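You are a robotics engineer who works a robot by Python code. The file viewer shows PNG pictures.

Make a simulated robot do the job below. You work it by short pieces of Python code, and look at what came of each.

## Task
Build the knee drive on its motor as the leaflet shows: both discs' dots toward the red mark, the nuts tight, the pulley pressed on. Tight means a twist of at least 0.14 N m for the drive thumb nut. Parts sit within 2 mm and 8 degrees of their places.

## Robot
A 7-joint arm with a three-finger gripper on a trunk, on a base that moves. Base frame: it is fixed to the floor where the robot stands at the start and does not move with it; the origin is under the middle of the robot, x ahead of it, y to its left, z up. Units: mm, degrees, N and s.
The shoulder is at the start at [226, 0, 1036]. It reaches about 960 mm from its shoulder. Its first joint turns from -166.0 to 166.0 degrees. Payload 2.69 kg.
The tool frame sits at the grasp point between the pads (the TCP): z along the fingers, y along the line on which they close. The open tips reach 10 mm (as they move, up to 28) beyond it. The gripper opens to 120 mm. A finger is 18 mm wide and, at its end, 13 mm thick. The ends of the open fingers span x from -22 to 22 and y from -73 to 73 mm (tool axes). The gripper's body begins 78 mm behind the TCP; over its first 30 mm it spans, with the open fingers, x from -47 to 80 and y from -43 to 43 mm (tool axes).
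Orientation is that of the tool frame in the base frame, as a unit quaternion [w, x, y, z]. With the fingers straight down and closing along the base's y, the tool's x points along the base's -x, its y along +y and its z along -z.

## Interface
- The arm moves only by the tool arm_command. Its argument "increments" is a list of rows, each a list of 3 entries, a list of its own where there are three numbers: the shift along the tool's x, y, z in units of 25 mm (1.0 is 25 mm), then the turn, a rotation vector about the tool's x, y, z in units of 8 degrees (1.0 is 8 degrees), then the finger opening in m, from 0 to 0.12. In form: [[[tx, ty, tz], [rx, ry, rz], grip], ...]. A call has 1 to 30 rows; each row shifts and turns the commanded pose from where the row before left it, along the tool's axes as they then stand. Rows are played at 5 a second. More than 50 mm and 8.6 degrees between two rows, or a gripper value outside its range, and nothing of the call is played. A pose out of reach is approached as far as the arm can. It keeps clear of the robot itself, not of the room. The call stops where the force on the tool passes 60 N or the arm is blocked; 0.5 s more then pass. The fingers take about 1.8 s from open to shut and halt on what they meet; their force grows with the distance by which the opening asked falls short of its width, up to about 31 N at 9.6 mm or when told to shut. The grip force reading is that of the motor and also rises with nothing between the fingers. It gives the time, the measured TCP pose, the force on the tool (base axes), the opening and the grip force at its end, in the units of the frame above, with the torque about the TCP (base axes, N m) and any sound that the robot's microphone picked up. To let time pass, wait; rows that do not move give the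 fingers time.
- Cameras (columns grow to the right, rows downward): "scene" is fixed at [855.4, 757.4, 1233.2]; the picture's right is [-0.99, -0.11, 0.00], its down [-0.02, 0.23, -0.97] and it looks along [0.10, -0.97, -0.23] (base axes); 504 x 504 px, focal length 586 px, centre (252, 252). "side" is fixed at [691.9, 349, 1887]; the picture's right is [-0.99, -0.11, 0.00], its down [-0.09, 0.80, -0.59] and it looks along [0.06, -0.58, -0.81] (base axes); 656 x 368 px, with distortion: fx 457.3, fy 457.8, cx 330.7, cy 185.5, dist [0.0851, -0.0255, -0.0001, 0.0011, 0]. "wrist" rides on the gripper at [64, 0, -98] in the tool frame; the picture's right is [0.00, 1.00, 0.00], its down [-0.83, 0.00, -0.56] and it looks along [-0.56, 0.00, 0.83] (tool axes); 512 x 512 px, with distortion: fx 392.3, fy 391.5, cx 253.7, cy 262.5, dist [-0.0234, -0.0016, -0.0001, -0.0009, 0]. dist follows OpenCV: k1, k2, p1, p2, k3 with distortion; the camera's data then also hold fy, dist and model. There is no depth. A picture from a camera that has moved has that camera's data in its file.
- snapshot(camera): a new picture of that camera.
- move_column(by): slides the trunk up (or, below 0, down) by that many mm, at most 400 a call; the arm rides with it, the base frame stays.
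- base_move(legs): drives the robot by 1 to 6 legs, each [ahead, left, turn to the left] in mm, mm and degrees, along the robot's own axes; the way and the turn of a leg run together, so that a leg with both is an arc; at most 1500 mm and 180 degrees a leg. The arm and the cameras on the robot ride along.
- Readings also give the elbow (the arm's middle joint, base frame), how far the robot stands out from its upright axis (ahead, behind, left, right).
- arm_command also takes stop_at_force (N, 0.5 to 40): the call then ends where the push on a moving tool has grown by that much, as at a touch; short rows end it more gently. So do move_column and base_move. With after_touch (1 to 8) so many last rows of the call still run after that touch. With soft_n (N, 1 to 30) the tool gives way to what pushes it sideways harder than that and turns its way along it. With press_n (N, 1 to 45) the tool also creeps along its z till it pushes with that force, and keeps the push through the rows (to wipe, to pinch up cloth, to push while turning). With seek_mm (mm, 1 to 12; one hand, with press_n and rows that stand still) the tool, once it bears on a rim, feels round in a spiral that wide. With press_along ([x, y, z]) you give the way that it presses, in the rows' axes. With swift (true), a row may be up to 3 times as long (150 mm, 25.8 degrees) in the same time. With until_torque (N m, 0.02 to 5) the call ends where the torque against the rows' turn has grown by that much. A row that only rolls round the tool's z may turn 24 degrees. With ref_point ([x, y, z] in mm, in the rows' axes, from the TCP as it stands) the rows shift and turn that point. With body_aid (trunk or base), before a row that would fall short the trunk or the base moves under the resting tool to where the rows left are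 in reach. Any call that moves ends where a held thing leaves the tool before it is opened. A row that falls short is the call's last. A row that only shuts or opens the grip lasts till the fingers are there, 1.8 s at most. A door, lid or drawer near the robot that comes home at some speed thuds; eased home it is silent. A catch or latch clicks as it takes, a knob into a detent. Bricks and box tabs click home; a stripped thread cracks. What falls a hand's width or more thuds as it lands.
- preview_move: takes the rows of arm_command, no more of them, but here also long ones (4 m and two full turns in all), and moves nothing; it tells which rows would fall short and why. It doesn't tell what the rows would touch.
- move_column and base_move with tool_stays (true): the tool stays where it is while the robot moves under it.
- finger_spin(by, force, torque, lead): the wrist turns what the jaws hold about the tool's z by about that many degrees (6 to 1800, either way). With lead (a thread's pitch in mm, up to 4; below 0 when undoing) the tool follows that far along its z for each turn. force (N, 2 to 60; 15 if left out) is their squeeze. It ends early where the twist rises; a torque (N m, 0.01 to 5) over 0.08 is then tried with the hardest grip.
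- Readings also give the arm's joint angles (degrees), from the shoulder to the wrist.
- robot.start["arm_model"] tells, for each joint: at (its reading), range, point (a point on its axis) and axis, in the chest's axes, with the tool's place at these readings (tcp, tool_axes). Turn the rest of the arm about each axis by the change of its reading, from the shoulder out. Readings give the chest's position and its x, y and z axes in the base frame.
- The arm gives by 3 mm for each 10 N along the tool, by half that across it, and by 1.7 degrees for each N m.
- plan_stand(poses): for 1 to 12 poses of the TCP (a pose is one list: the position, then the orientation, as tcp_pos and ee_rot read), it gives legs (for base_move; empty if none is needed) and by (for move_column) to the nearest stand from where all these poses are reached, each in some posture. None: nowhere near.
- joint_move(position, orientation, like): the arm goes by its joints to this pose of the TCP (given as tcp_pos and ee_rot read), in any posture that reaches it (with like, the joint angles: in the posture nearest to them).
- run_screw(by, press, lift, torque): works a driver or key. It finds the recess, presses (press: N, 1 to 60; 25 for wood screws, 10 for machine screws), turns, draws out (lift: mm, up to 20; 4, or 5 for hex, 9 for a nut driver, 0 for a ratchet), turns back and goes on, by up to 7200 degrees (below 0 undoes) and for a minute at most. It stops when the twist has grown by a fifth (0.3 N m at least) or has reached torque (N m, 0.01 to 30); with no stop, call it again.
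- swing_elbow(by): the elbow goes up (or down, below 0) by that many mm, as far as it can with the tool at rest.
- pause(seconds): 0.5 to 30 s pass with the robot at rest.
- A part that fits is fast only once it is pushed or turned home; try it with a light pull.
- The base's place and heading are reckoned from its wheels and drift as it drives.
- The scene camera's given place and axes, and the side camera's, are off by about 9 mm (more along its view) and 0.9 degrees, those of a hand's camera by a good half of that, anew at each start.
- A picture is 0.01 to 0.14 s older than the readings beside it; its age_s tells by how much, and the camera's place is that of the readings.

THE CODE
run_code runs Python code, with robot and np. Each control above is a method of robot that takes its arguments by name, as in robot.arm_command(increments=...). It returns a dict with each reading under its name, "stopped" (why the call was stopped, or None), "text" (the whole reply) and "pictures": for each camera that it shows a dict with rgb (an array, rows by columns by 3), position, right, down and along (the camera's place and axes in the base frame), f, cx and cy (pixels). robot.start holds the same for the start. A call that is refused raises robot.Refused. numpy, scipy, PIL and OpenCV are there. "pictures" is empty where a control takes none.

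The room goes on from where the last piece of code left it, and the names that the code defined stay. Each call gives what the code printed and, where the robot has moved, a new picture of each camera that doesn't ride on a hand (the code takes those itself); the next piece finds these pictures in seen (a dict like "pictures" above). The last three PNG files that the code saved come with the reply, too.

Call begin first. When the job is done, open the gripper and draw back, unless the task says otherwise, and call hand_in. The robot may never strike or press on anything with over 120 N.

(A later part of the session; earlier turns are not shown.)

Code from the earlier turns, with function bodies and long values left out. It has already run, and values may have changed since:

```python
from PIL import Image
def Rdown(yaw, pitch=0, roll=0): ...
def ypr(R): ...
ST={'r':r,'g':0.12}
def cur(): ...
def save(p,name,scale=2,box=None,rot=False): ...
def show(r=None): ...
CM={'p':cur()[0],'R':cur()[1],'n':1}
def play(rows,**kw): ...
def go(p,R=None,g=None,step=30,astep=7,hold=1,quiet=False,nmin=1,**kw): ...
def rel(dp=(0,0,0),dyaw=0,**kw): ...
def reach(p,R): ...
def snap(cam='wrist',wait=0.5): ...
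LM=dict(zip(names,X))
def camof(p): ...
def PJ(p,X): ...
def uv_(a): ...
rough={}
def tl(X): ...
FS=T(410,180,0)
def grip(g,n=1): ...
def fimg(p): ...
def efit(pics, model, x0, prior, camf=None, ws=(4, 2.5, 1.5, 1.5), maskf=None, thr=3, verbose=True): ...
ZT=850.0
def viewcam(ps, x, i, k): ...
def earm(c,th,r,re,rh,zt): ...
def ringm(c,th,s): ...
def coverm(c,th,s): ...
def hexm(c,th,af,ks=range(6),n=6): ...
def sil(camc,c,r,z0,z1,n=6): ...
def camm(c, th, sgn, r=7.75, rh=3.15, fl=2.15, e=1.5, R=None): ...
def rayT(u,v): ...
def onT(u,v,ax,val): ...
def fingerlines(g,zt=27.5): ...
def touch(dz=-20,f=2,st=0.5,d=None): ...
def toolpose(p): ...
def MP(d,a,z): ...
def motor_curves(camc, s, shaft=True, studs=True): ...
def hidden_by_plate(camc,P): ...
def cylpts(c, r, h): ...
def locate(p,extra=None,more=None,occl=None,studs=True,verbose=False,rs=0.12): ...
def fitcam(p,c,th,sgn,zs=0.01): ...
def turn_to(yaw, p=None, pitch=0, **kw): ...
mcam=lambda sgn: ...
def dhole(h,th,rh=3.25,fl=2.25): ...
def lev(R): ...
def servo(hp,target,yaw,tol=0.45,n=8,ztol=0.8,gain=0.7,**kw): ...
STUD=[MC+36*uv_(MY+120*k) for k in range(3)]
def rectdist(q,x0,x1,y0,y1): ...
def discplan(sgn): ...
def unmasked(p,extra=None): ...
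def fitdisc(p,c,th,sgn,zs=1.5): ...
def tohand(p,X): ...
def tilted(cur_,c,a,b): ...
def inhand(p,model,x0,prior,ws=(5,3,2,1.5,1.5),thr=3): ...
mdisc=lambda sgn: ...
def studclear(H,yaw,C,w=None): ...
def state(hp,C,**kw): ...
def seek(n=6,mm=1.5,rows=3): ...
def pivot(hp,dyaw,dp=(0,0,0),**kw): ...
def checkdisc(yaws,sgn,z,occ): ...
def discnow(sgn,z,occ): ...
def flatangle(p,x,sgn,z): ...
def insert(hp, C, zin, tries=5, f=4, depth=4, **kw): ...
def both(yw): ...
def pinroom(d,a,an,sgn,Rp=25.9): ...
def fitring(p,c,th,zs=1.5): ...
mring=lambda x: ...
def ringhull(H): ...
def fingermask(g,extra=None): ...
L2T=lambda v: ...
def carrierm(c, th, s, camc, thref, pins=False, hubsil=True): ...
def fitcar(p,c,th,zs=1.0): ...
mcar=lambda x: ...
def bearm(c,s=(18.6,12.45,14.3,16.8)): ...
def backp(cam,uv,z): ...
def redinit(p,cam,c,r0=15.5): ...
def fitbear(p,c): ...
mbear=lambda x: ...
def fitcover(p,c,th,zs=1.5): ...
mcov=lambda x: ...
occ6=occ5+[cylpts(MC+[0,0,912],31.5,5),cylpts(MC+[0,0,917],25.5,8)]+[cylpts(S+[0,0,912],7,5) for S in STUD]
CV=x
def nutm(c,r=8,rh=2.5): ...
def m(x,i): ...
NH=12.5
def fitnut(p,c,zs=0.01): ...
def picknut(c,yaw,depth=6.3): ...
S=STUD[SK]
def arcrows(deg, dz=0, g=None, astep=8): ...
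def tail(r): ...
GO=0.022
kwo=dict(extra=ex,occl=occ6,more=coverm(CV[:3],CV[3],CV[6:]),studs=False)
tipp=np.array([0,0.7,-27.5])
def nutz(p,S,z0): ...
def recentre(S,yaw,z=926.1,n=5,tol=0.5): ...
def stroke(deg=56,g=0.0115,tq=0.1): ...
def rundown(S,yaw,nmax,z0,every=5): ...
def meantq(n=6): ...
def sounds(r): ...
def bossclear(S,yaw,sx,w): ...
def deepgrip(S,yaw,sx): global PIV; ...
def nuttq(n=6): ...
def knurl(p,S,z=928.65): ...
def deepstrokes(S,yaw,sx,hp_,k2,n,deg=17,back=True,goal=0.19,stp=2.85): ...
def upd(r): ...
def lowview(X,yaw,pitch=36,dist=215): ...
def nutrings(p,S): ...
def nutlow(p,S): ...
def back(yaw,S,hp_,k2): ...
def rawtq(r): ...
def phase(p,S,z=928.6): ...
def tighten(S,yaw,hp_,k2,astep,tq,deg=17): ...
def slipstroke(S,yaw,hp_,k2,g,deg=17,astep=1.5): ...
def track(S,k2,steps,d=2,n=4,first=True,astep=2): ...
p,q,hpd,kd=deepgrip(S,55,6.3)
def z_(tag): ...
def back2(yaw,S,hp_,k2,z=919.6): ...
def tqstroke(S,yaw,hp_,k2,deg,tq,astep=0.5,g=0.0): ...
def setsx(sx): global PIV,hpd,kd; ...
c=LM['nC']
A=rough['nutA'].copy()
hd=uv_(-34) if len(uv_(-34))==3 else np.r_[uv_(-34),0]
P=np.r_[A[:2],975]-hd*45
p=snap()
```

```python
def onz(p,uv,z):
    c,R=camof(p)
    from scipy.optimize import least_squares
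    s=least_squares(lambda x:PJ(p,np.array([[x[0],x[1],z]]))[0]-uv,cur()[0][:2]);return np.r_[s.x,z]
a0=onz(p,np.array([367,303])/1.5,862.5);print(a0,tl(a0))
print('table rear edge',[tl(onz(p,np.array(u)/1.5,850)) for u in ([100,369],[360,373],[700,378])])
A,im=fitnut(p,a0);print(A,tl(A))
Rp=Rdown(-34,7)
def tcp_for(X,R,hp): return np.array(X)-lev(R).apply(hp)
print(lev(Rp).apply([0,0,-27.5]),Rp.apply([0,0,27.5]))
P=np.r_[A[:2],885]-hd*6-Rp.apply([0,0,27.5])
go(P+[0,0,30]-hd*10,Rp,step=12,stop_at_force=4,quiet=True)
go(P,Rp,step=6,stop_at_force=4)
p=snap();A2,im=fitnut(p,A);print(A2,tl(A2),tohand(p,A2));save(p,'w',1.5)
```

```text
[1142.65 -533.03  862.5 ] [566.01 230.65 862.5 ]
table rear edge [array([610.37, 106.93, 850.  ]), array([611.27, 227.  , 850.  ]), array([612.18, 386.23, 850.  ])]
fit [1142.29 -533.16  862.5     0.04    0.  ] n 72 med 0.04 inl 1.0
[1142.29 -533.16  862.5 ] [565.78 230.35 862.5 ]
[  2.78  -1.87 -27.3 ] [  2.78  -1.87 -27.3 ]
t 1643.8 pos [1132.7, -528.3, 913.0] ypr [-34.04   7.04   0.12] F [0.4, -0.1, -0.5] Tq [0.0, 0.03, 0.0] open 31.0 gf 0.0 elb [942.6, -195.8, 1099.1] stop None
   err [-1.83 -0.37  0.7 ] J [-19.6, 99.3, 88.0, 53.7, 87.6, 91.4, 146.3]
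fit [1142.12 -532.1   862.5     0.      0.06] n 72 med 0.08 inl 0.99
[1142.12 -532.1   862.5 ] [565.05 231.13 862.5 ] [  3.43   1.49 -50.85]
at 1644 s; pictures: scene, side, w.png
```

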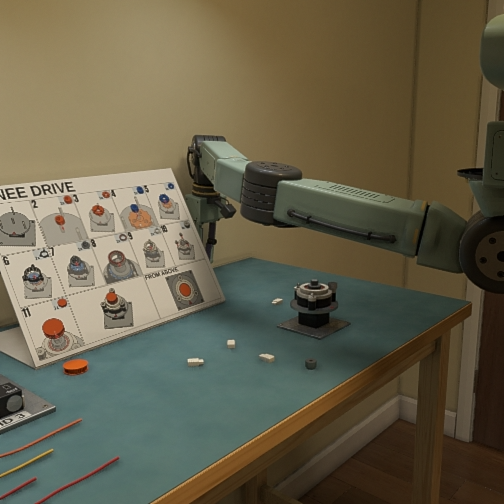

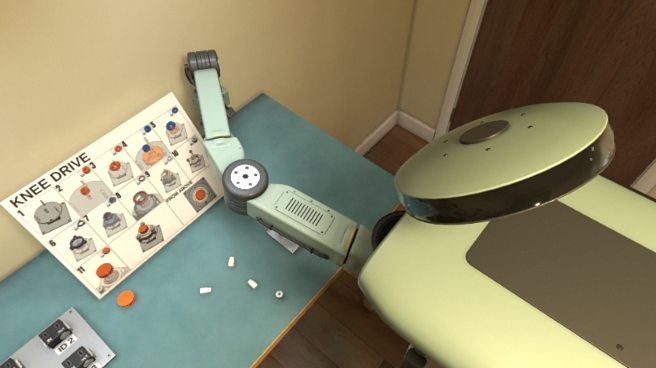

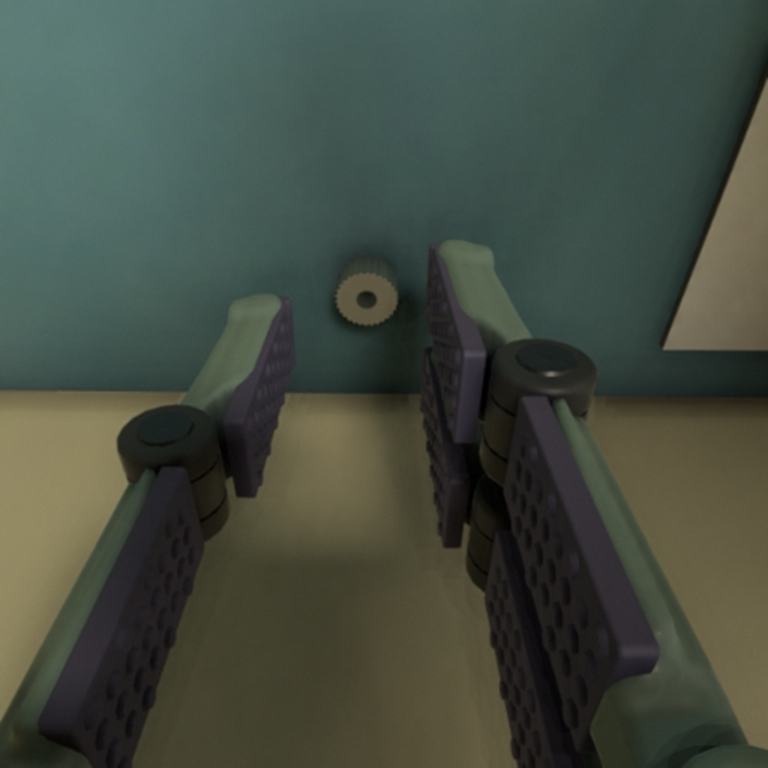

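```python
def handmove(h,want,gain=1.0,**kw):
    d=lev(CM['R']).apply(np.array(h)-want)*gain
    return go(CM['p']+d,quiet=True,**kw)
r=handmove(tohand(p,A2),[6,0.1,-20.8],step=2.5,stop_at_force=3);show()
for k in range(3):
    p=snap();A2,im=fitnut(p,A2);h=tohand(p,A2);print(h)
    if np.abs(h-[6,0.1,-20.8]).max()<0.8: break
    handmove(h,[6,0.1,-20.8],0.7,stop_at_force=3)
grip(0.009,3);show();zg=CM['p'][2]
rel([0,0,15],step=5,quiet=True)
go(CM['p']-hd*50+[0,0,20],step=12,stop_at_force=5)
p=snap();save(p,'w',1.5)
```

```text
t 1647.2 pos [1136.6, -527.8, 882.4] ypr [-34.04   7.04   0.12] F [-1.0, -0.2, -0.1] Tq [-0.02, 0.0, 0.03] open 31.0 gf 0.1 elb [950.6, -192.0, 1080.5] stop None
fit [1142.32 -532.31  862.5    -0.      0.09] n 72 med 0.1 inl 0.97
[  4.86  -0.41 -20.38]
fit [1142.39 -532.74  862.5     0.01    0.09] n 72 med 0.13 inl 0.97
[  6.24  -0.46 -20.76]
t 1650.4 pos [1135.7, -527.5, 882.8] ypr [-34.04   7.04   0.12] F [0.2, -0.3, -0.3] Tq [0.01, 0.01, -0.01] open 16.9 gf 18.1 elb [947.4, -190.4, 1083.8] stop None
t 1653.9 pos [1090.6, -498.3, 916.4] ypr [-34.05   7.15   0.15] F [-1.2, 0.1, 0.1] Tq [-0.04, 0.01, 0.0] open 16.9 gf 18.2 elb [956.4, -142.4, 1104.8] stop None
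   err [-3.09  0.64 -1.26] J [-28.6, 100.2, 86.5, 71.9, 86.2, 91.3, 136.8]
at 1654 s; pictures: scene, side, w.png
```

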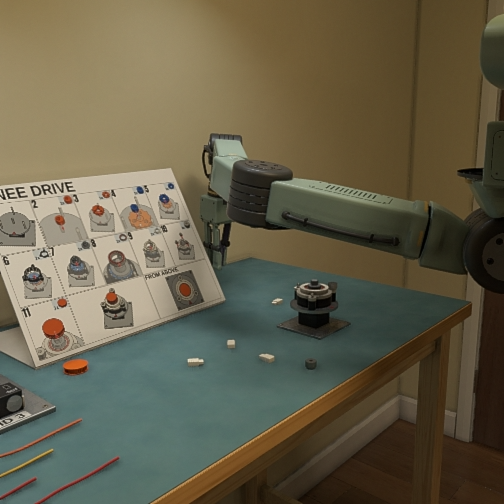

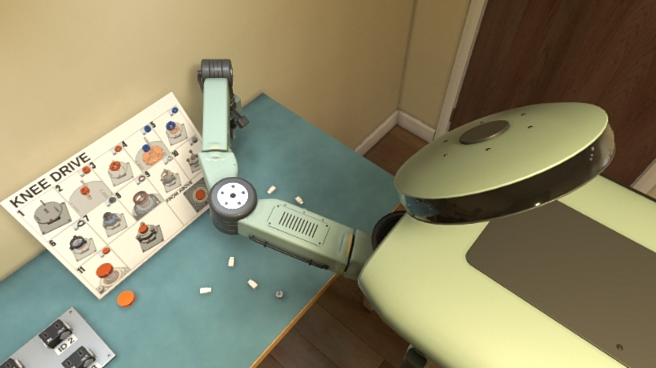

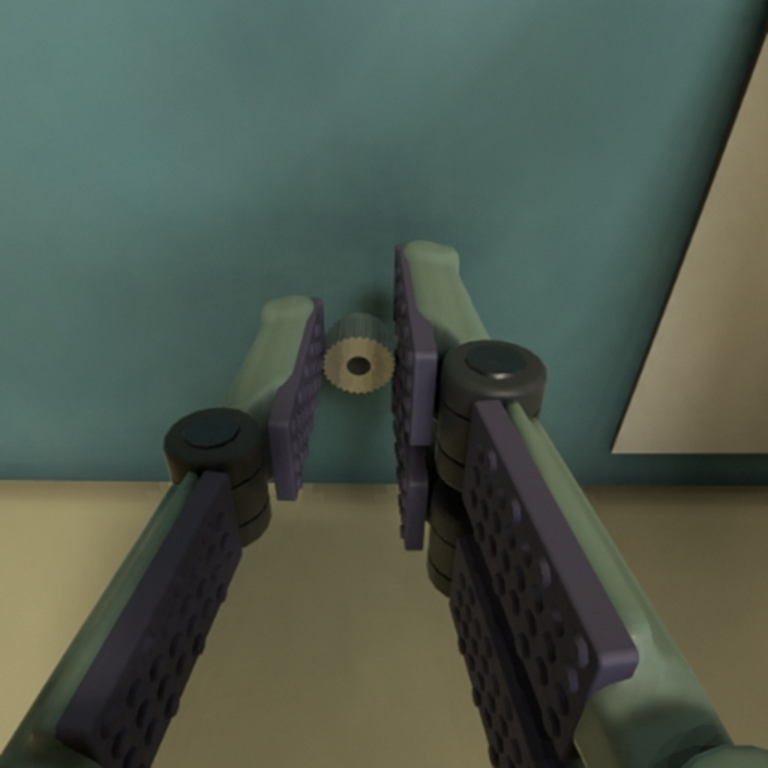

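```python
go(np.r_[FS[:2],915]-hd*9,Rp,step=20,quiet=True)
go(np.r_[FS[:2],888]-hd*9,Rp,step=6,stop_at_force=3,quiet=True)
r=touch(-10,1.5,0.35);show()
grip(0.031,2);grip(0.031,2)
p=snap();c,im=fitnut(p,np.r_[FS[:2],862.5]);print(c,tohand(p,c))
rel([0,0,40],step=5,quiet=True)
H,im=picknut(c,-34);print(H);Image.fromarray(np.array(im)).save('w.png')
```

```text
t 1662.8 pos [978.0, -482.1, 883.8] ypr [-34.04   7.04   0.12] F [0.9, -0.4, -0.2] Tq [-0.01, 0.03, -0.02] open 16.9 gf 18.0 elb [961.9, -106.1, 1098.1] stop stopped in row 23: the force on the tool changed by as much as was asked; the commanded pose now lies on the row's line, as far along as the tool got
fit [ 985.29 -487.54  862.5     0.05    0.08] n 72 med 0.07 inl 1.0
[ 985.29 -487.54  862.5 ] [  6.3    0.24 -23.41]
t 1667.9 pos [984.7, -488.9, 976.2] ypr [-34.19  -0.19  -0.18] F [-0.3, 0.4, 0.2] Tq [-0.01, -0.02, -0.02] open 31.4 gf 0.0 elb [951.1, -138.0, 1140.3] stop None
   err [-0.59 -1.36  1.2 ] J [-29.1, 105.4, 81.4, 82.7, 75.4, 100.3, 124.5]
fit [ 985.3  -487.75  862.5    -0.03    0.09] n 72 med 0.12 inl 1.0
[  0.45  -1.77 -38.88]
t 1676.7 pos [985.9, -488.3, 879.3] ypr [-34.08  -0.14   0.08] F [0.0, 0.3, 0.6] Tq [-0.01, -0.02, 0.02] open 31.4 gf 0.1 elb [959.2, -129.3, 1092.8] stop stopped in row 25: the force on the tool changed by as much as was asked; the commanded pose now lies on the row's line, as far along as the tool got
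fit [ 984.98 -486.37  862.5     0.04    0.11] n 72 med 0.13 inl 1.0
[ -1.12   1.77 -24.79]
fit [ 985.4  -487.39  862.5     0.07    0.12] n 72 med 0.12 inl 0.97
[  0.27   0.14 -24.98]
t 1679.9 pos [985.0, -487.2, 890.0] ypr [-34.08  -0.     0.  ] F [0.0, 0.1, 3.1] Tq [0.0, 0.01, -0.03] open 8.1 gf 0.0 elb [961.4, -126.5, 1093.7] stop None
fit [  2.68  -2.44 -21.2   -0.02   0.  ] n 2 med 0.06 inl 1.0
by readings z -24.97602202362718
[  2.68  -2.44 -21.2   -0.02   0.  ]
at 1682 s; pictures: scene, side, w.png
```

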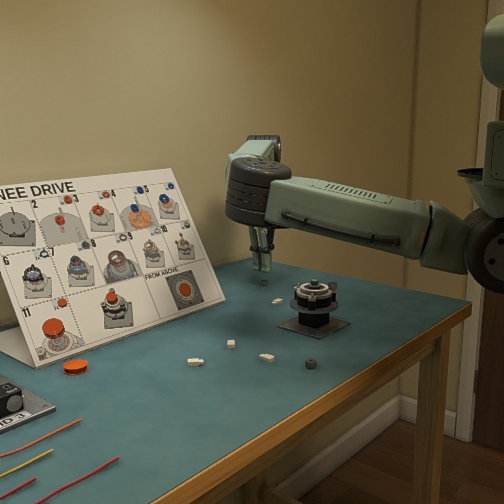

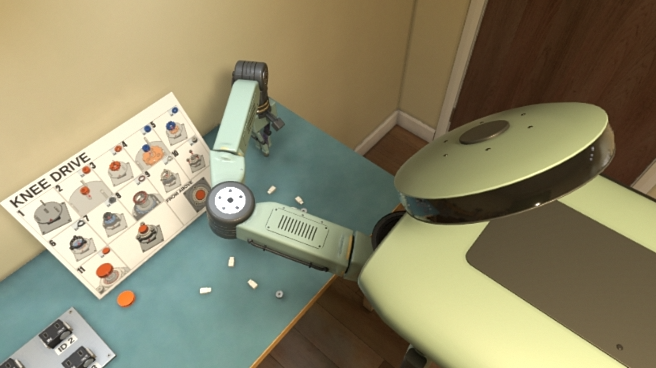

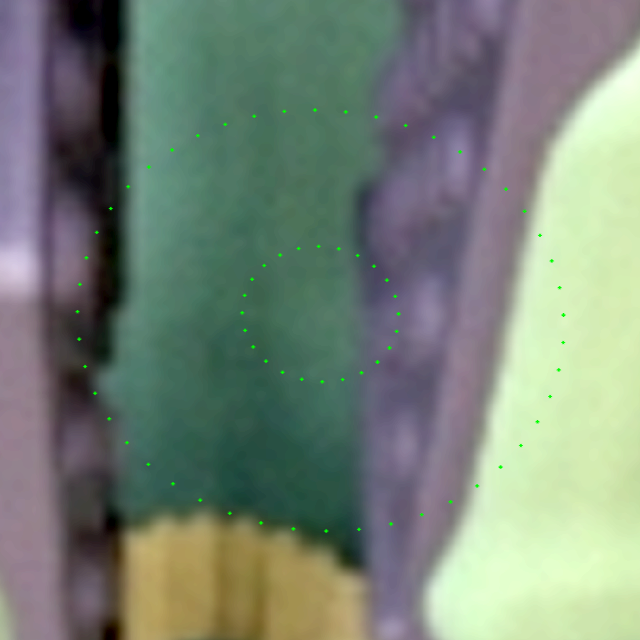

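```python
grip(0.031,2)
p=snap();c,im=fitnut(p,c);print(c,tohand(p,c));save(p,'w',1.5)
```

```text
fit [ 985.99 -486.69  862.5     0.      0.11] n 72 med 0.08 inl 0.99
[ 985.99 -486.69  862.5 ] [  0.95   0.76 -49.55]
at 1683 s; pictures: scene, side, w.png
```

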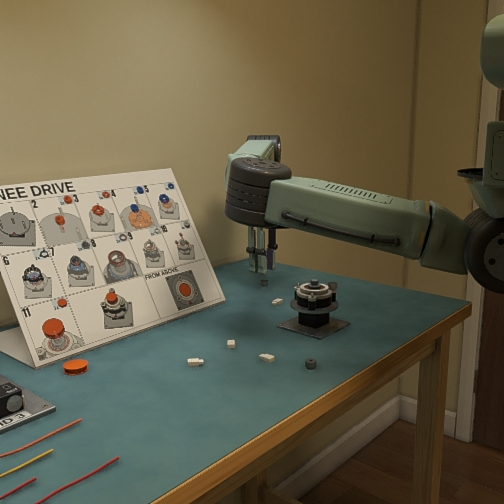

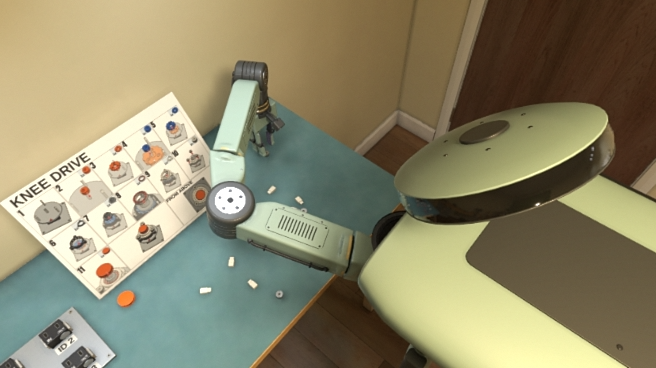

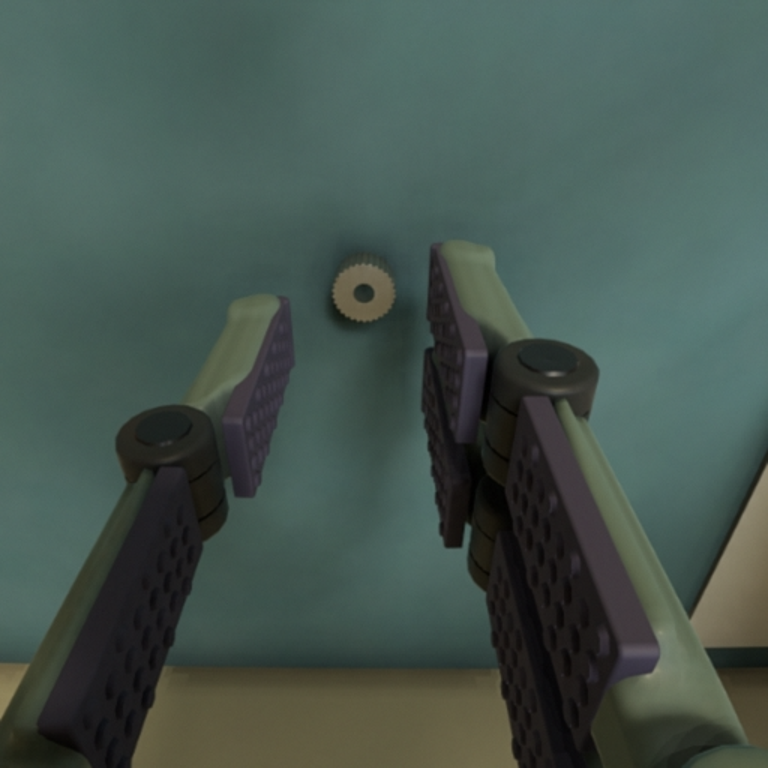

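```python
def picknut2(c,want=[0,0.4,-20.8]):
    p=snap();c,im=fitnut(p,c)
    handmove(tohand(p,c),np.array(want)+[0,0,-2],step=2.5,stop_at_force=3)
    for k in range(5):
        p=snap();c,im=fitnut(p,c);h=tohand(p,c);print(h)
        if np.abs(h-want).max()<0.75 or k==4: break
        handmove(h,want,0.7)
    grip(0.009,3);show()
    rel([0,0,25],step=6,quiet=True)
    p=snap();H,im=inhand(p,lambda x:nutm(x[:3],8.35+x[3],2.68+x[4]),[0,0.8,h[2],0,0],[2,2,1.0,.01,.01],ws=(4,2.5,1.5))
    H2,im=inhand(p,lambda x:nutm(x[:3],8.35+x[3],2.68+x[4]),[0,0.8,h[2],0,0],[.01,2,2,.3,.3],ws=(4,2.5,1.5))
    return H,H2,im
H,H2,im=picknut2(c);print(H,H2);Image.fromarray(np.array(im)).save('w.png')
```

```text
fit [ 985.98 -486.68  862.5     0.      0.11] n 72 med 0.07 inl 1.0
fit [ 986.11 -486.43  862.5     0.05    0.11] n 72 med 0.11 inl 0.97
[ -0.09   1.34 -23.67]
fit [ 986.44 -486.39  862.5     0.03    0.12] n 72 med 0.13 inl 0.97
[  0.27   0.57 -21.13]
t 1689.0 pos [985.8, -486.5, 883.5] ypr [-34.08  -0.     0.  ] F [0.1, 0.5, 0.5] Tq [0.0, 0.01, 0.02] open 15.1 gf 18.5 elb [963.4, -127.5, 1095.2] stop None
fit [  0.65   0.73 -21.69  -0.     0.12] n 43 med 0.15 inl 1.0
fit [  0.     0.76 -20.52  -0.1    0.1 ] n 43 med 0.14 inl 1.0
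[  0.65   0.73 -21.69  -0.     0.12] [  0.     0.76 -20.52  -0.1    0.1 ]
at 1691 s; pictures: scene, side, w.png
```

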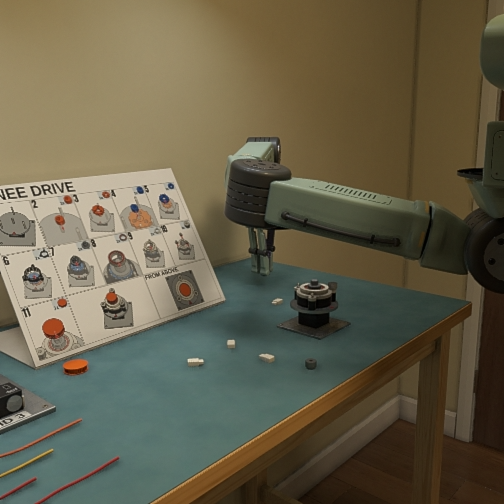

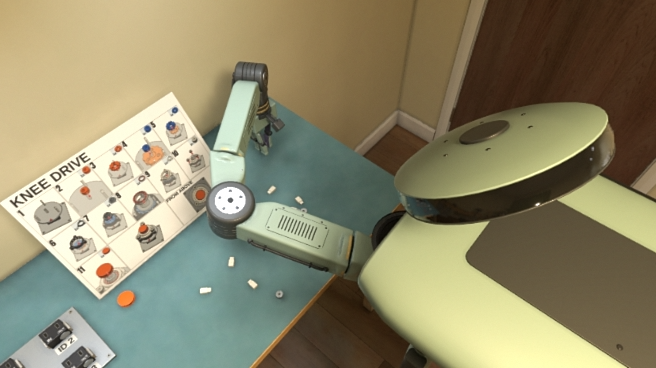

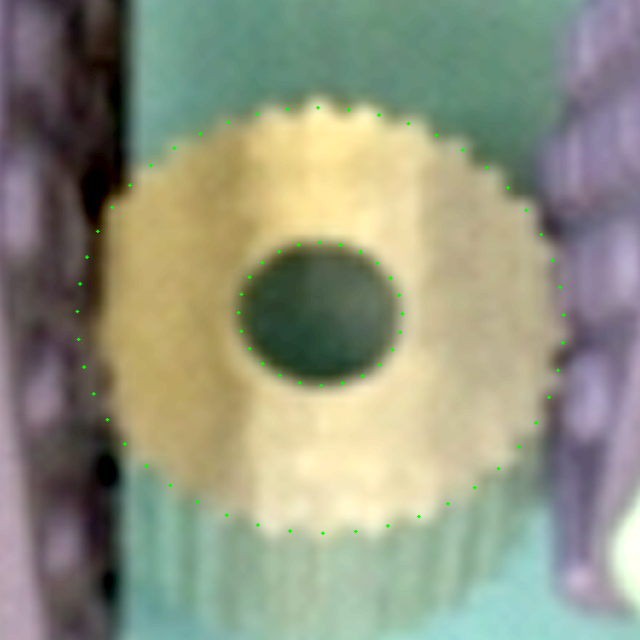

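```python
S=STUD[1];hp=np.array([0.15,0.75,-33.3]);ex=[cylpts([0,0.75,20.8],9,12.5)]
kw=dict(extra=ex,occl=occ6,more=coverm(CV[:3],CV[3],CV[6:]),studs=False)
rel([0,0,80],quiet=True)
turn_to(92,[S[0],S[1],990])
p,tp,tR=servo(hp,S+[0,0,940],92,tol=1.0,n=3,**kw)
p,tp,tR=servo(hp,S+[0,0,929],92,tol=0.5,n=5,gain=0.6,**kw);save(p,'w',1.5)
```

```text
t 1696.6 pos [874.3, -206.3, 989.9] ypr [91.78 -0.32  0.01] F [-0.4, -0.8, -0.2] Tq [0.02, -0.01, 0.02] open 15.1 gf 18.2 elb [839.7, 155.4, 1188.9] stop None
   err [ 0.36 -1.12 -0.1 ] J [-83.4, 112.2, 63.0, 133.3, 55.7, 92.4, -1.5]
  servo e [  0.76  -0.24 -16.96] yaw 0.21 tilt [-0.6  -0.14] F [0.2, 0.3, -0.2] cmd-true [ 0.17 -0.68 -0.28]
  servo e [-0.28  1.41 -0.67] yaw -0.28 tilt [0.15 0.19] F [0.3, 0.3, -0.9] cmd-true [-0.24  0.71 -0.81]
  servo e [-0.2   0.43 -0.6 ] yaw -0.29 tilt [0.15 0.19] F [0.0, 0.8, -0.1] cmd-true [-0.22  0.51 -0.95]
  servo e [ -0.22   0.44 -11.59] yaw -0.28 tilt [0.15 0.19] F [-1.1, 0.4, 0.6] cmd-true [-0.24  0.52 -0.94]
  servo e [0.51 0.67 0.51] yaw -0.3 tilt [0.18 0.17] F [0.6, -0.6, 0.5] cmd-true [ 0.04  0.88 -0.24]
  servo e [ 0.61 -0.34  0.53] yaw -0.28 tilt [0.19 0.18] F [-0.4, 0.3, -1.1] cmd-true [0.3  0.08 0.11]
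  servo e [ 0.6  -0.34  0.53] yaw -0.28 tilt [0.2  0.17] F [0.3, -0.1, -0.8] cmd-true [ 0.47 -0.24  0.39]
  servo e [-0.5   0.55  0.57] yaw -0.3 tilt [0.18 0.16] F [-0.5, 0.3, -0.3] cmd-true [-0.09  0.49  0.79]
at 1705 s; pictures: scene, side, w.png
```

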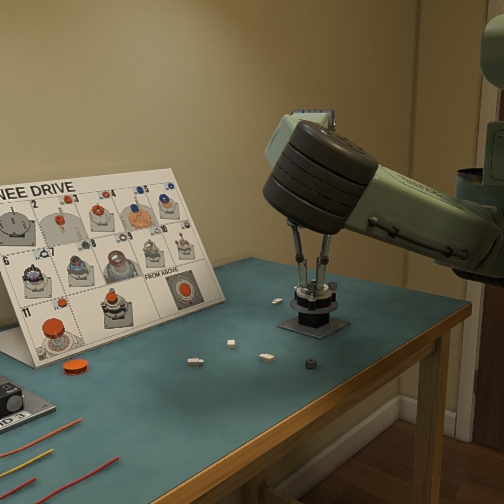

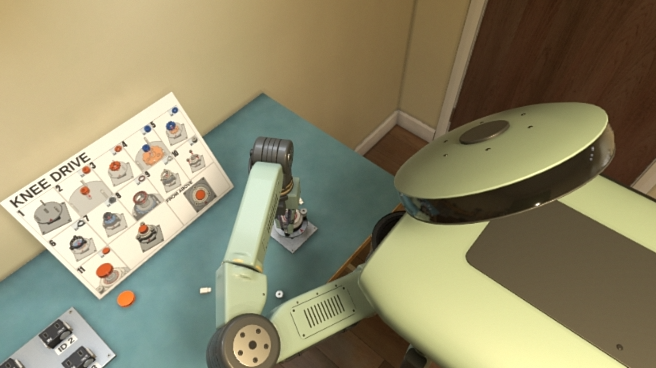

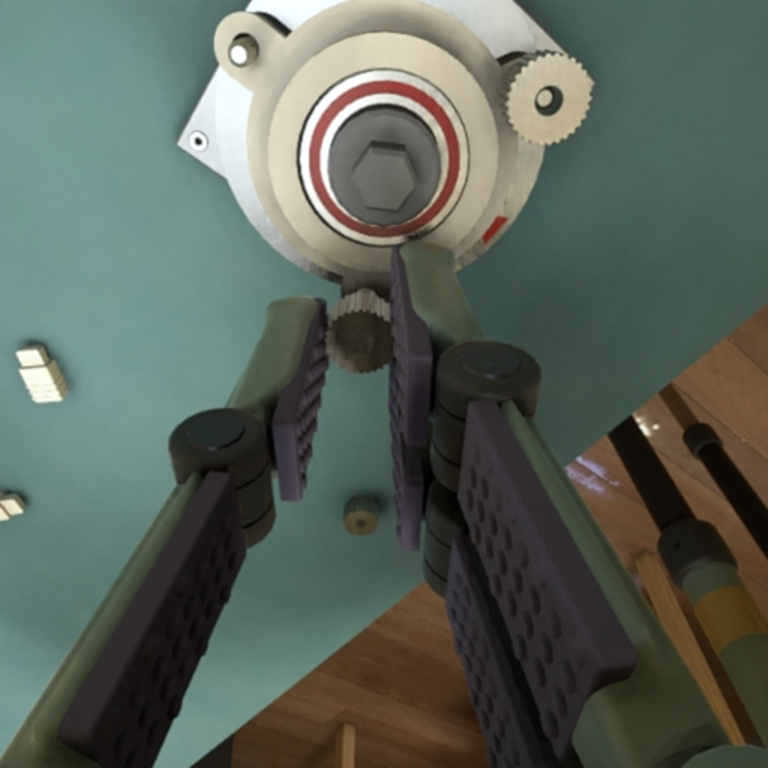

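```python
p,tp,tR=servo(hp,S+[0,0,926.3],92,tol=0.5,n=6,gain=0.5,**kw)
r=touch(-7,3,0.3);show()
p,q=state(hp,S,**kw)
```

```text
servo e [-0.51  0.56 -2.13] yaw -0.28 tilt [0.18 0.18] F [-1.2, -0.2, 0.4] cmd-true [-0.12  0.51  0.8 ]
  servo e [ 0.08 -0.38 -0.52] yaw -0.28 tilt [0.17 0.21] F [0.5, 0.3, -0.4] cmd-true [-0.28  0.16  0.16]
t 1711.9 pos [874.0, -206.2, 953.5] ypr [92.27  0.33  0.32] F [-0.2, -0.5, -2.2] Tq [-0.05, 0.01, 0.0] open 15.1 gf 18.9 elb [860.1, 149.5, 1156.3] stop stopped in row 24: the force on the tool changed by as much as was asked; the commanded pose now lies on the row's line, as far along as the tool got
  at [ -0.16   0.12 922.44] ypr [92.26  0.15  0.19] F [0.1, 0.4, -0.1] cmd-true [-0.18  0.41 -2.23]
at 1712 s; pictures: scene, side
```

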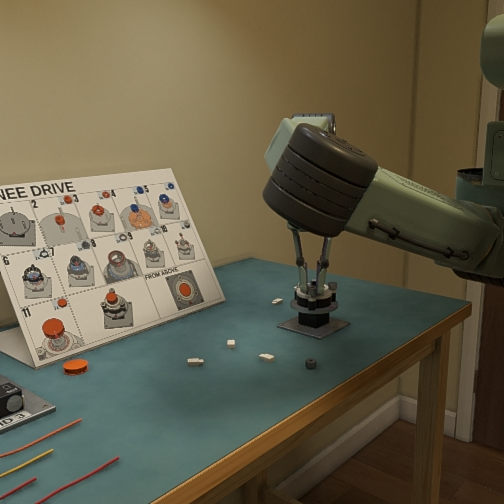

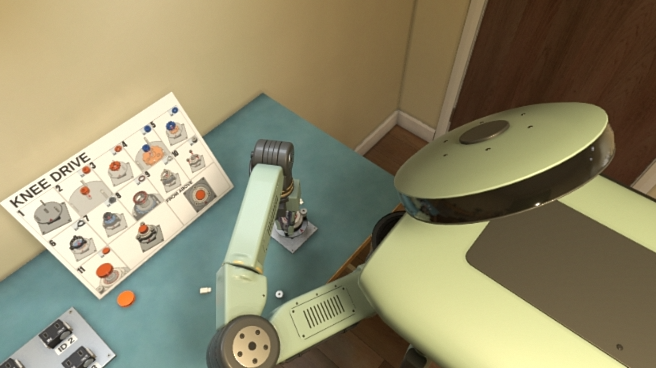

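```python
PIV=np.array([0,0.7,0])
r=play([[[0,0,0],[0,0,0],ST['g']]]*3+arcrows(164),press_n=3);show()
p,q=state(hp,S,**kw)
r=touch(4,3,0.25);show()
p,q=state(hp,S,**kw);save(p,'w',1.5)
```

```text
t 1717.6 pos [872.5, -205.4, 952.4] ypr [-71.86  -0.64   0.1 ] F [0.3, -0.4, 2.5] Tq [-0.03, 0.04, 0.0] open 15.1 gf 19.2 elb [915.4, 109.8, 1022.0] stop None
  at [ -0.14   0.16 918.94] ypr [-71.93  -0.56   0.09] F [-0.1, 0.9, 2.7] cmd-true [-0.59  0.03  0.16]
t 1719.5 pos [872.6, -205.4, 952.4] ypr [-71.86  -0.67  -0.06] F [-0.2, -0.8, -2.1] Tq [-0.01, 0.02, 0.02] open 15.1 gf 18.2 elb [908.9, 124.5, 1047.9] stop stopped in row 4: the force on the tool changed by as much as was asked; the commanded pose now lies on the row's line, as far along as the tool got
  at [ -0.13   0.19 918.96] ypr [-71.93  -0.61   0.01] F [0.1, -0.5, 3.0] cmd-true [-0.66  0.02  0.14]
at 1720 s; pictures: scene, side, w.png
```

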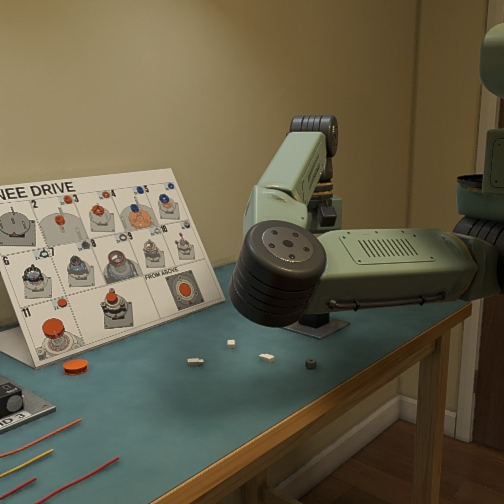

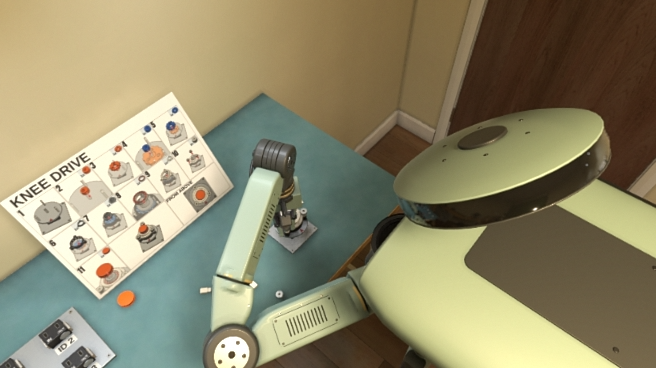

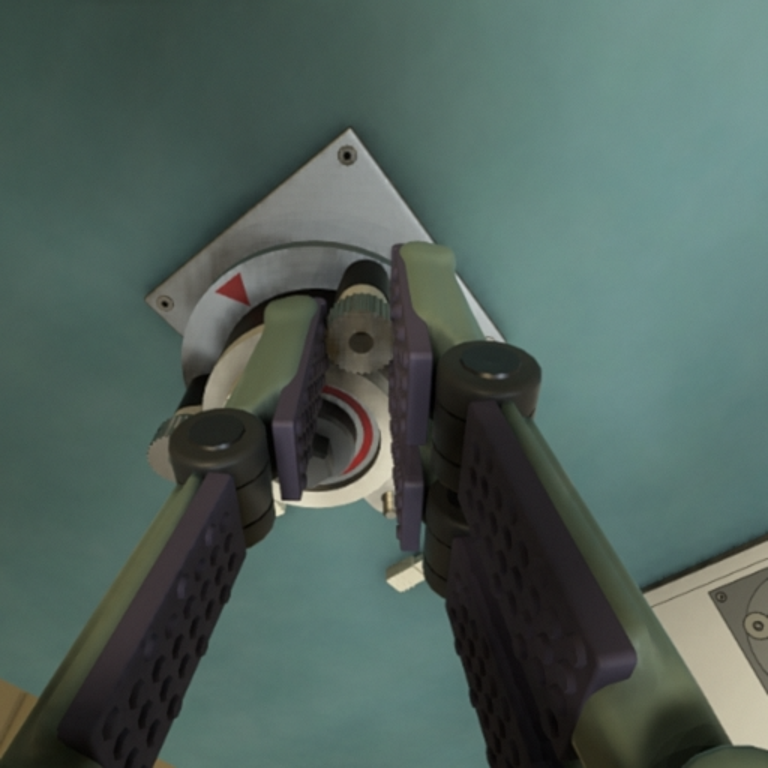

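```python
grip(GO,1);grip(GO,2)
r=touch(16,4,1.0)
r=upd(robot.swing_elbow(by=100));show()
turn_to(92,[S[0],S[1],CM['p'][2]])
print(tipp,kwo.keys())
p,tp,tR=recentre(S,92,z=934,n=3,tol=0.8);z0=nutz(p,S,931.4);print('top',z0)
st,tot=rundown(S,92,10,z0);print(st,tot)
p,tp,tR=recentre(S,92,z=925.9,n=2,tol=0.6);z0=nutz(p,S,z0-1.2);print('top',z0);save(p,'w',1.5)
```

```text
NOTE 1726.1 out of reach, approached as far as the arm can: row 1
t 1726.1 pos [871.7, -205.5, 971.9] ypr [-71.86  -0.64   0.1 ] F [-0.4, 0.8, -0.1] Tq [0.0, -0.01, 0.03] open 21.5 gf 0.0 elb [848.8, 149.8, 1173.5] stop None
t 1731.8 pos [873.4, -204.4, 971.9] ypr [92.11 -0.24  0.25] F [0.1, -1.0, -0.4] Tq [0.03, 0.01, 0.0] open 21.5 gf 0.0 elb [842.0, 156.6, 1173.1] stop None
   err [-0.54  0.78  2.  ] J [-83.3, 111.5, 64.2, 134.1, 56.7, 91.8, -1.9]
[  0.    0.7 -27.5] dict_keys(['extra', 'occl', 'more', 'studs'])
  servo e [ 0.84 -0.96 -9.18] yaw -0.0 tilt [-0.57  0.3 ] F [0.3, 0.1, -0.9] cmd-true [-0.1  -1.11 -0.38]
  servo e [-0.14  1.15  0.21] yaw -0.05 tilt [-0.05 -0.17] F [-0.8, 0.4, -0.5] cmd-true [-0.23  0.08  0.04]
  servo e [-0.01  0.14  0.23] yaw -0.04 tilt [-0.05 -0.16] F [-0.3, 0.5, -0.4] cmd-true [-0.2  -0.2   0.16]
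top 931.8625497188074
  servo e [-0.04  0.12 -7.88] yaw -0.03 tilt [-0.05 -0.15] F [-0.6, 0.4, -0.4] cmd-true [-0.23 -0.22  0.15]
  servo e [-0.31  1.02  0.42] yaw -0.01 tilt [-0.06 -0.13] F [-0.8, -0.2, -0.4] cmd-true [-0.48  0.51  0.58]
  servo e [-0.19  0.01  0.47] yaw -0.01 tilt [-0.03 -0.14] F [-0.3, -0.4, 0.1] cmd-true [-0.57  0.13  0.84]
turned 0 nut top 931.75
  stroke 56.2 open 15.9 gf 11.5 F [-0.9, -0.1, 0.4] Tq [0.0, 0.0, -0.01] elb z 1123.3  []
  stroke 56.4 open 16.0 gf 12.5 F [-0.6, 0.0, -0.3] Tq [-0.02, 0.01, 0.02] elb z 1126.8  []
  stroke 55.9 open 15.9 gf 10.5 F [3.3, -0.3, 0.5] Tq [0.01, -0.13, 0.0] elb z 1117.8  []
  stroke 56.2 open 15.7 gf 11.2 F [-0.1, -0.8, 0.6] Tq [-0.02, 0.02, 0.02] elb z 1117.1  []
  stroke 56.1 open 15.8 gf 10.4 F [0.3, -0.6, 0.3] Tq [-0.04, 0.02, 0.02] elb z 1116.1  []
  servo e [0.84 0.22 0.26] yaw -0.25 tilt [ 0.14 -0.2 ] F [-0.7, -0.1, 1.2] cmd-true [-0.01  0.68  0.33]
  servo e [-0.19  0.08  0.32] yaw -0.2 tilt [ 0.16 -0.18] F [0.3, -0.4, -0.8] cmd-true [-0.58  0.59  0.44]
turned 281 nut top 931.14
  stroke 56.0 open 14.9 gf 10.9 F [0.6, -0.1, 0.5] Tq [-0.01, 0.05, 0.03] elb z 1117.3  []
  stroke 56.4 open 15.9 gf 10.9 F [-0.1, 0.2, -2.2] Tq [0.0, 0.01, 0.01] elb z 1115.6  []
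  stroke 56.4 open 15.2 gf 11.0 F [-2.9, 2.1, 0.7] Tq [0.03, 0.06, 0.01] elb z 1121.2  []
  stroke 56.0 open 15.9 gf 11.0 F [-3.4, -0.4, -0.8] Tq [-0.03, 0.15, 0.03] elb z 1115.6  []
  stroke 56.0 open 15.6 gf 11.0 F [-4.4, -0.7, 0.5] Tq [-0.02, 0.09, 0.01] elb z 1117.3  []
False 561.5459459635324
  servo e [-0.56  0.55  0.4 ] yaw -0.14 tilt [ 0.38 -0.03] F [-0.3, -1.1, 0.3] cmd-true [-0.62  0.51  0.82]
  servo e [-0.52  0.73  0.39] yaw -0.16 tilt [-0.14 -0.1 ] F [0.6, 0.8, 0.1] cmd-true [-0.74  0.67  1.05]
top 930.611267267655
at 1793 s; pictures: scene, side, w.png
```

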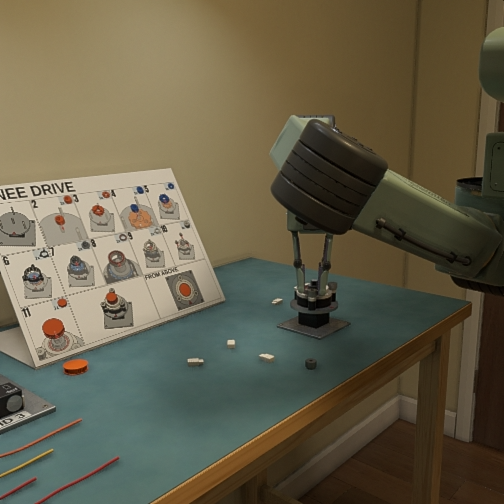

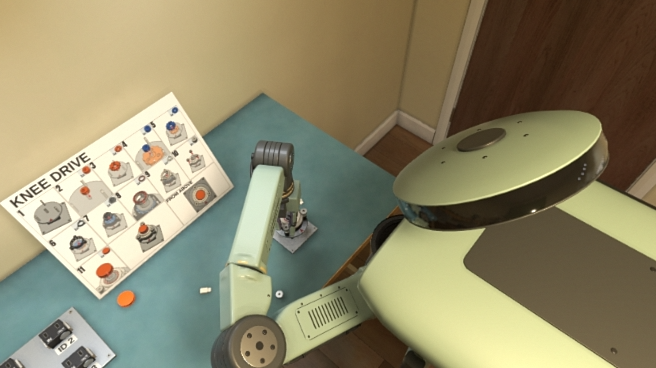

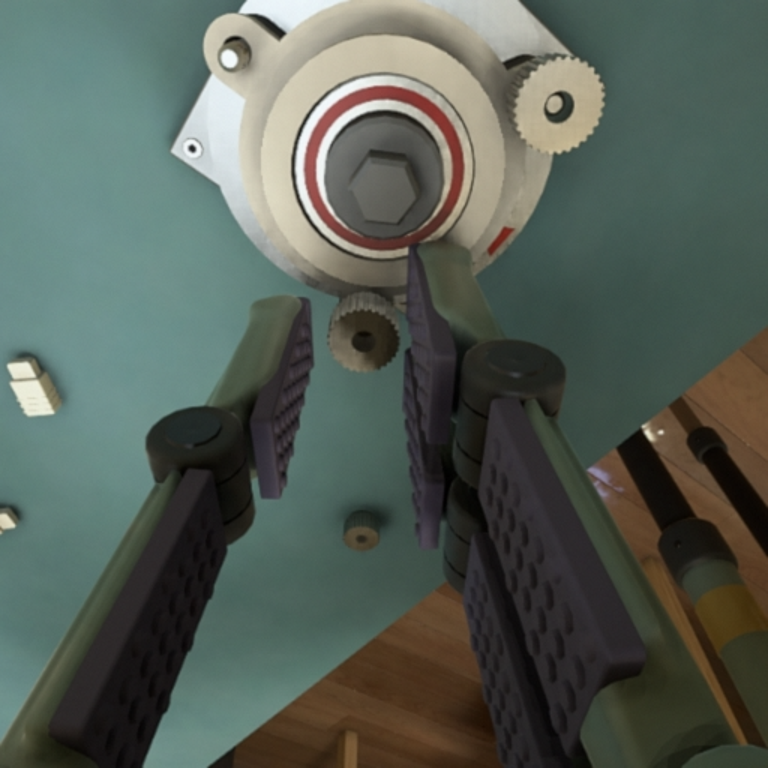

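```python
st,tot=rundown(S,92,16,z0,every=4);print(st,tot)
grip(GO,1);grip(GO,2)
if st: play(arcrows(-((92-ypr(CM['R'])[0]+180)%360-180)))
p,tp,tR=recentre(S,92,z=925.9,n=2,tol=0.6);z0=nutz(p,S,928.8);print('top',z0);save(p,'w',1.5)
```

```text
servo e [-0.55  0.71  0.39] yaw -0.16 tilt [-0.11 -0.1 ] F [-0.9, -0.2, 0.0] cmd-true [-0.77  0.67  1.05]
  servo e [-0.55  0.72  0.39] yaw -0.16 tilt [-0.11 -0.1 ] F [0.8, -0.3, -0.1] cmd-true [-0.92  0.85  1.23]
  servo e [ 0.56 -0.19 -0.62] yaw -0.11 tilt [-0.09 -0.09] F [1.9, 0.1, -0.5] cmd-true [-0.31  0.37  0.34]
  servo e [-0.41 -0.28 -0.63] yaw -0.16 tilt [-0.13 -0.1 ] F [0.0, 0.0, 0.4] cmd-true [-0.55  0.34 -0.08]
turned 0 nut top 930.64
  stroke 55.8 open 16.0 gf 11.1 F [0.6, -1.1, -0.2] Tq [0.01, -0.01, 0.02] elb z 1113.7  []
  stroke 56.2 open 15.4 gf 10.7 F [-0.2, 2.9, -2.4] Tq [0.05, 0.04, 0.03] elb z 1114.1  []
  stroke 56.0 open 16.0 gf 10.7 F [0.0, -4.5, -0.4] Tq [-0.1, -0.02, 0.04] elb z 1109.7  []
  stroke 55.8 open 15.2 gf 10.9 F [-3.5, -3.4, 0.0] Tq [-0.1, 0.1, 0.03] elb z 1114.0  []
  servo e [-0.68 -0.24  0.45] yaw 0.12 tilt [-0.14  0.02] F [-0.1, -1.4, 0.0] cmd-true [-1.08  0.13  0.84]
  servo e [ 0.25 -0.15 -0.52] yaw 0.19 tilt [-0.13  0.06] F [-0.5, -0.9, -1.3] cmd-true [-0.49  0.04  0.17]
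turned 224 nut top 930.12
  stroke 41.3 open 11.5 gf 0.0 F [0.1, 0.4, -0.1] Tq [-0.03, 0.0, 0.01] elb z 1123.5 stopped in row 7: the held thing left the tool; the commanded pose is now the measured one []
True 265.1973073955745
  servo e [ 0.83 -0.31 -2.32] yaw 0.33 tilt [-0.25 -0.34] F [-0.5, 0.2, -0.8] cmd-true [0.07 0.61 1.08]
  servo e [-0.06 -0.54 -0.24] yaw -0.18 tilt [0.2  0.23] F [-0.1, 0.0, -0.4] cmd-true [-0.02  0.29  0.53]
top 930.0529256882587
at 1828 s; pictures: scene, side, w.png
```

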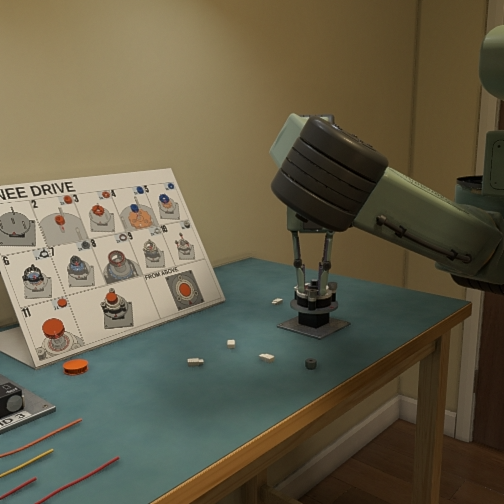

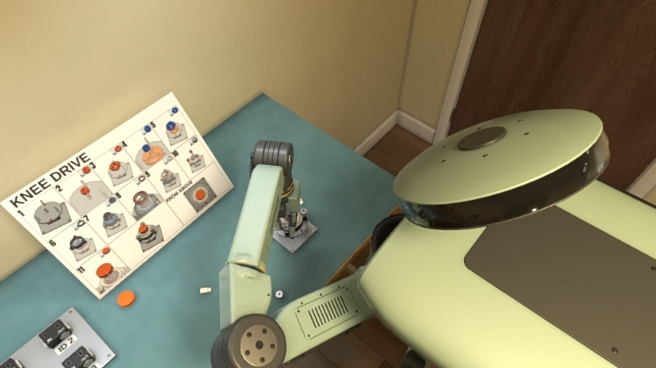

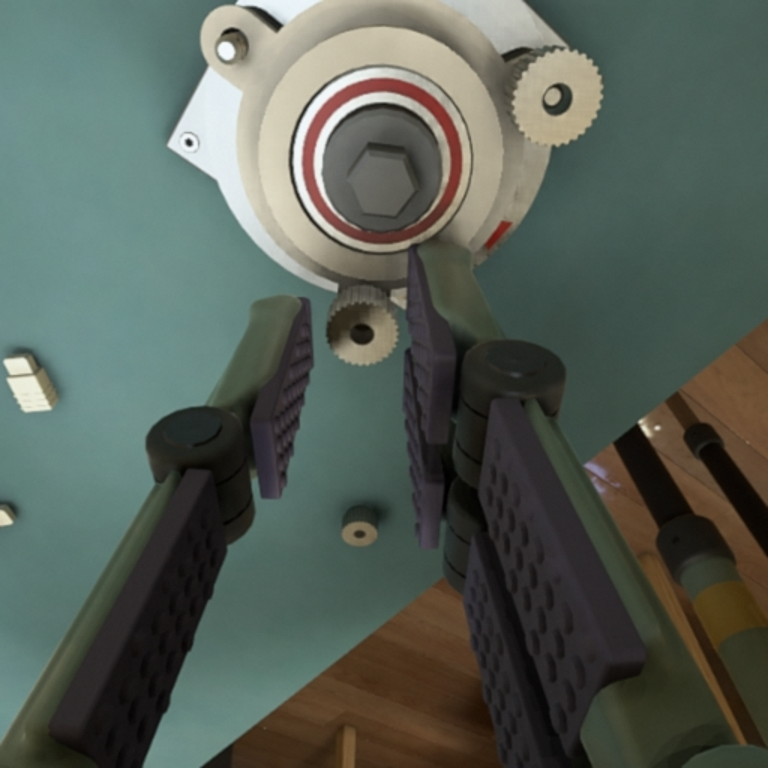

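```python
print([(y,round(float(min(bossclear(S,y,-8,8.3),bossclear(S,y,-8,11))),1)) for y in range(38,84,3)])
p,q,hpd,kd=deepgrip(S,75,-8.0)
def deeprun(S,yaw,hp_,k2,n,z0,deg=30,every=4,g=0.0115,tq=0.1):
    tot=0
    for k in range(n):
        if k%every==0:
            p=back2(yaw,S,hp_,k2,z=920);x=efit([p],lambda x,i:nutm([S[0]+x[0],S[1]+x[1],x[2]],8.3+x[3],2.7+x[4]),[0,0,z0,0,0],[.05,.05,3,.3,.3],ws=(4,2.5,1.5),maskf=unmasked(p),verbose=False);z0=x[2]
            print('turned',round(tot),'top',round(z0,2))
        grip(g,2);r0=ST['r'];y0=ypr(cur()[1])[0]
        r=play(arcrows(deg,0,astep=5));t=(y0-ypr(cur()[1])[0]+90)%360-90;tot+=t
        print('  stroke',round(t,1),'op',r0['opening'],'gf',r0['grip_force'],'F',r['force'],'tq',rawtq(r),'elb',r['elbow'][2],r['stopped'] or '')
        if r['stopped']: break
        grip(GO,1);play(arcrows(-deg,0,astep=6))
    return z0,tot
z0,tot=deeprun(S,75,hpd,kd,12,930.05)
```

```text
[(38, -1.3), (41, -0.1), (44, 1.2), (47, 2.4), (50, 3.5), (53, 4.6), (56, 5.6), (59, 5.7), (62, 4.8), (65, 4.0), (68, 3.2), (71, 2.3), (74, 1.5), (77, 0.8), (80, 0.0), (83, -0.7)]
  servo e [-0.76  1.46 -2.37] yaw 0.26 tilt [-0.12 -0.27] F [-0.1, 0.2, -0.6] cmd-true [-0.76  1.35 -0.04]
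  servo e [0.37 0.6  0.64] yaw 0.27 tilt [-0.12 -0.26] F [0.5, -0.4, 0.6] cmd-true [-0.54  1.72  0.43]
  servo e [-0.02  0.08  0.67] yaw 0.29 tilt [-0.16 -0.26] F [0.6, 0.5, -0.5] cmd-true [-0.73  1.27  0.8 ]
  at [  0.49   0.25 919.47] ypr [74.75 -0.07 -0.25] F [-0.3, -0.2, 0.5] cmd-true [-0.97  0.72  0.33]
turned 0 top 930.11
  stroke 30.2 op 16.6 gf 12.7 F [0.8, -0.2, -1.1] tq 0.024 elb 1120.6 
  stroke 30.0 op 16.7 gf 12.4 F [-0.7, 2.4, -0.5] tq -0.002 elb 1119.3 
  stroke 30.2 op 16.8 gf 13.2 F [0.4, -1.4, -0.3] tq 0.04 elb 1117.8 
  stroke 29.7 op 16.9 gf 15.8 F [-0.3, 1.1, 0.1] tq -0.032 elb 1121.6 
turned 120 top 929.87
  stroke 30.1 op 17.3 gf 16.2 F [-1.1, -0.8, -0.3] tq -0.018 elb 1118.0 
  stroke 30.2 op 16.7 gf 14.6 F [1.2, -2.6, -0.3] tq 0.018 elb 1118.0 
  stroke 29.9 op 16.5 gf 11.8 F [0.5, 1.8, 1.2] tq 0.028 elb 1120.1 
  stroke 30.3 op 16.7 gf 13.2 F [0.2, -1.2, 0.3] tq 0.032 elb 1117.5 
turned 241 top 929.53
  stroke 30.6 op 16.8 gf 13.1 F [1.2, -3.9, 0.1] tq 0.021 elb 1118.0 
  stroke 30.1 op 16.7 gf 16.0 F [-1.6, -0.2, 0.8] tq 0.008 elb 1120.5 
  stroke 30.4 op 17.2 gf 16.8 F [-3.3, -0.3, -0.5] tq 0.017 elb 1116.5 
  stroke 30.1 op 16.9 gf 15.0 F [0.4, -1.8, 0.2] tq 0.017 elb 1115.2
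at 1904 s; pictures: scene, side
```

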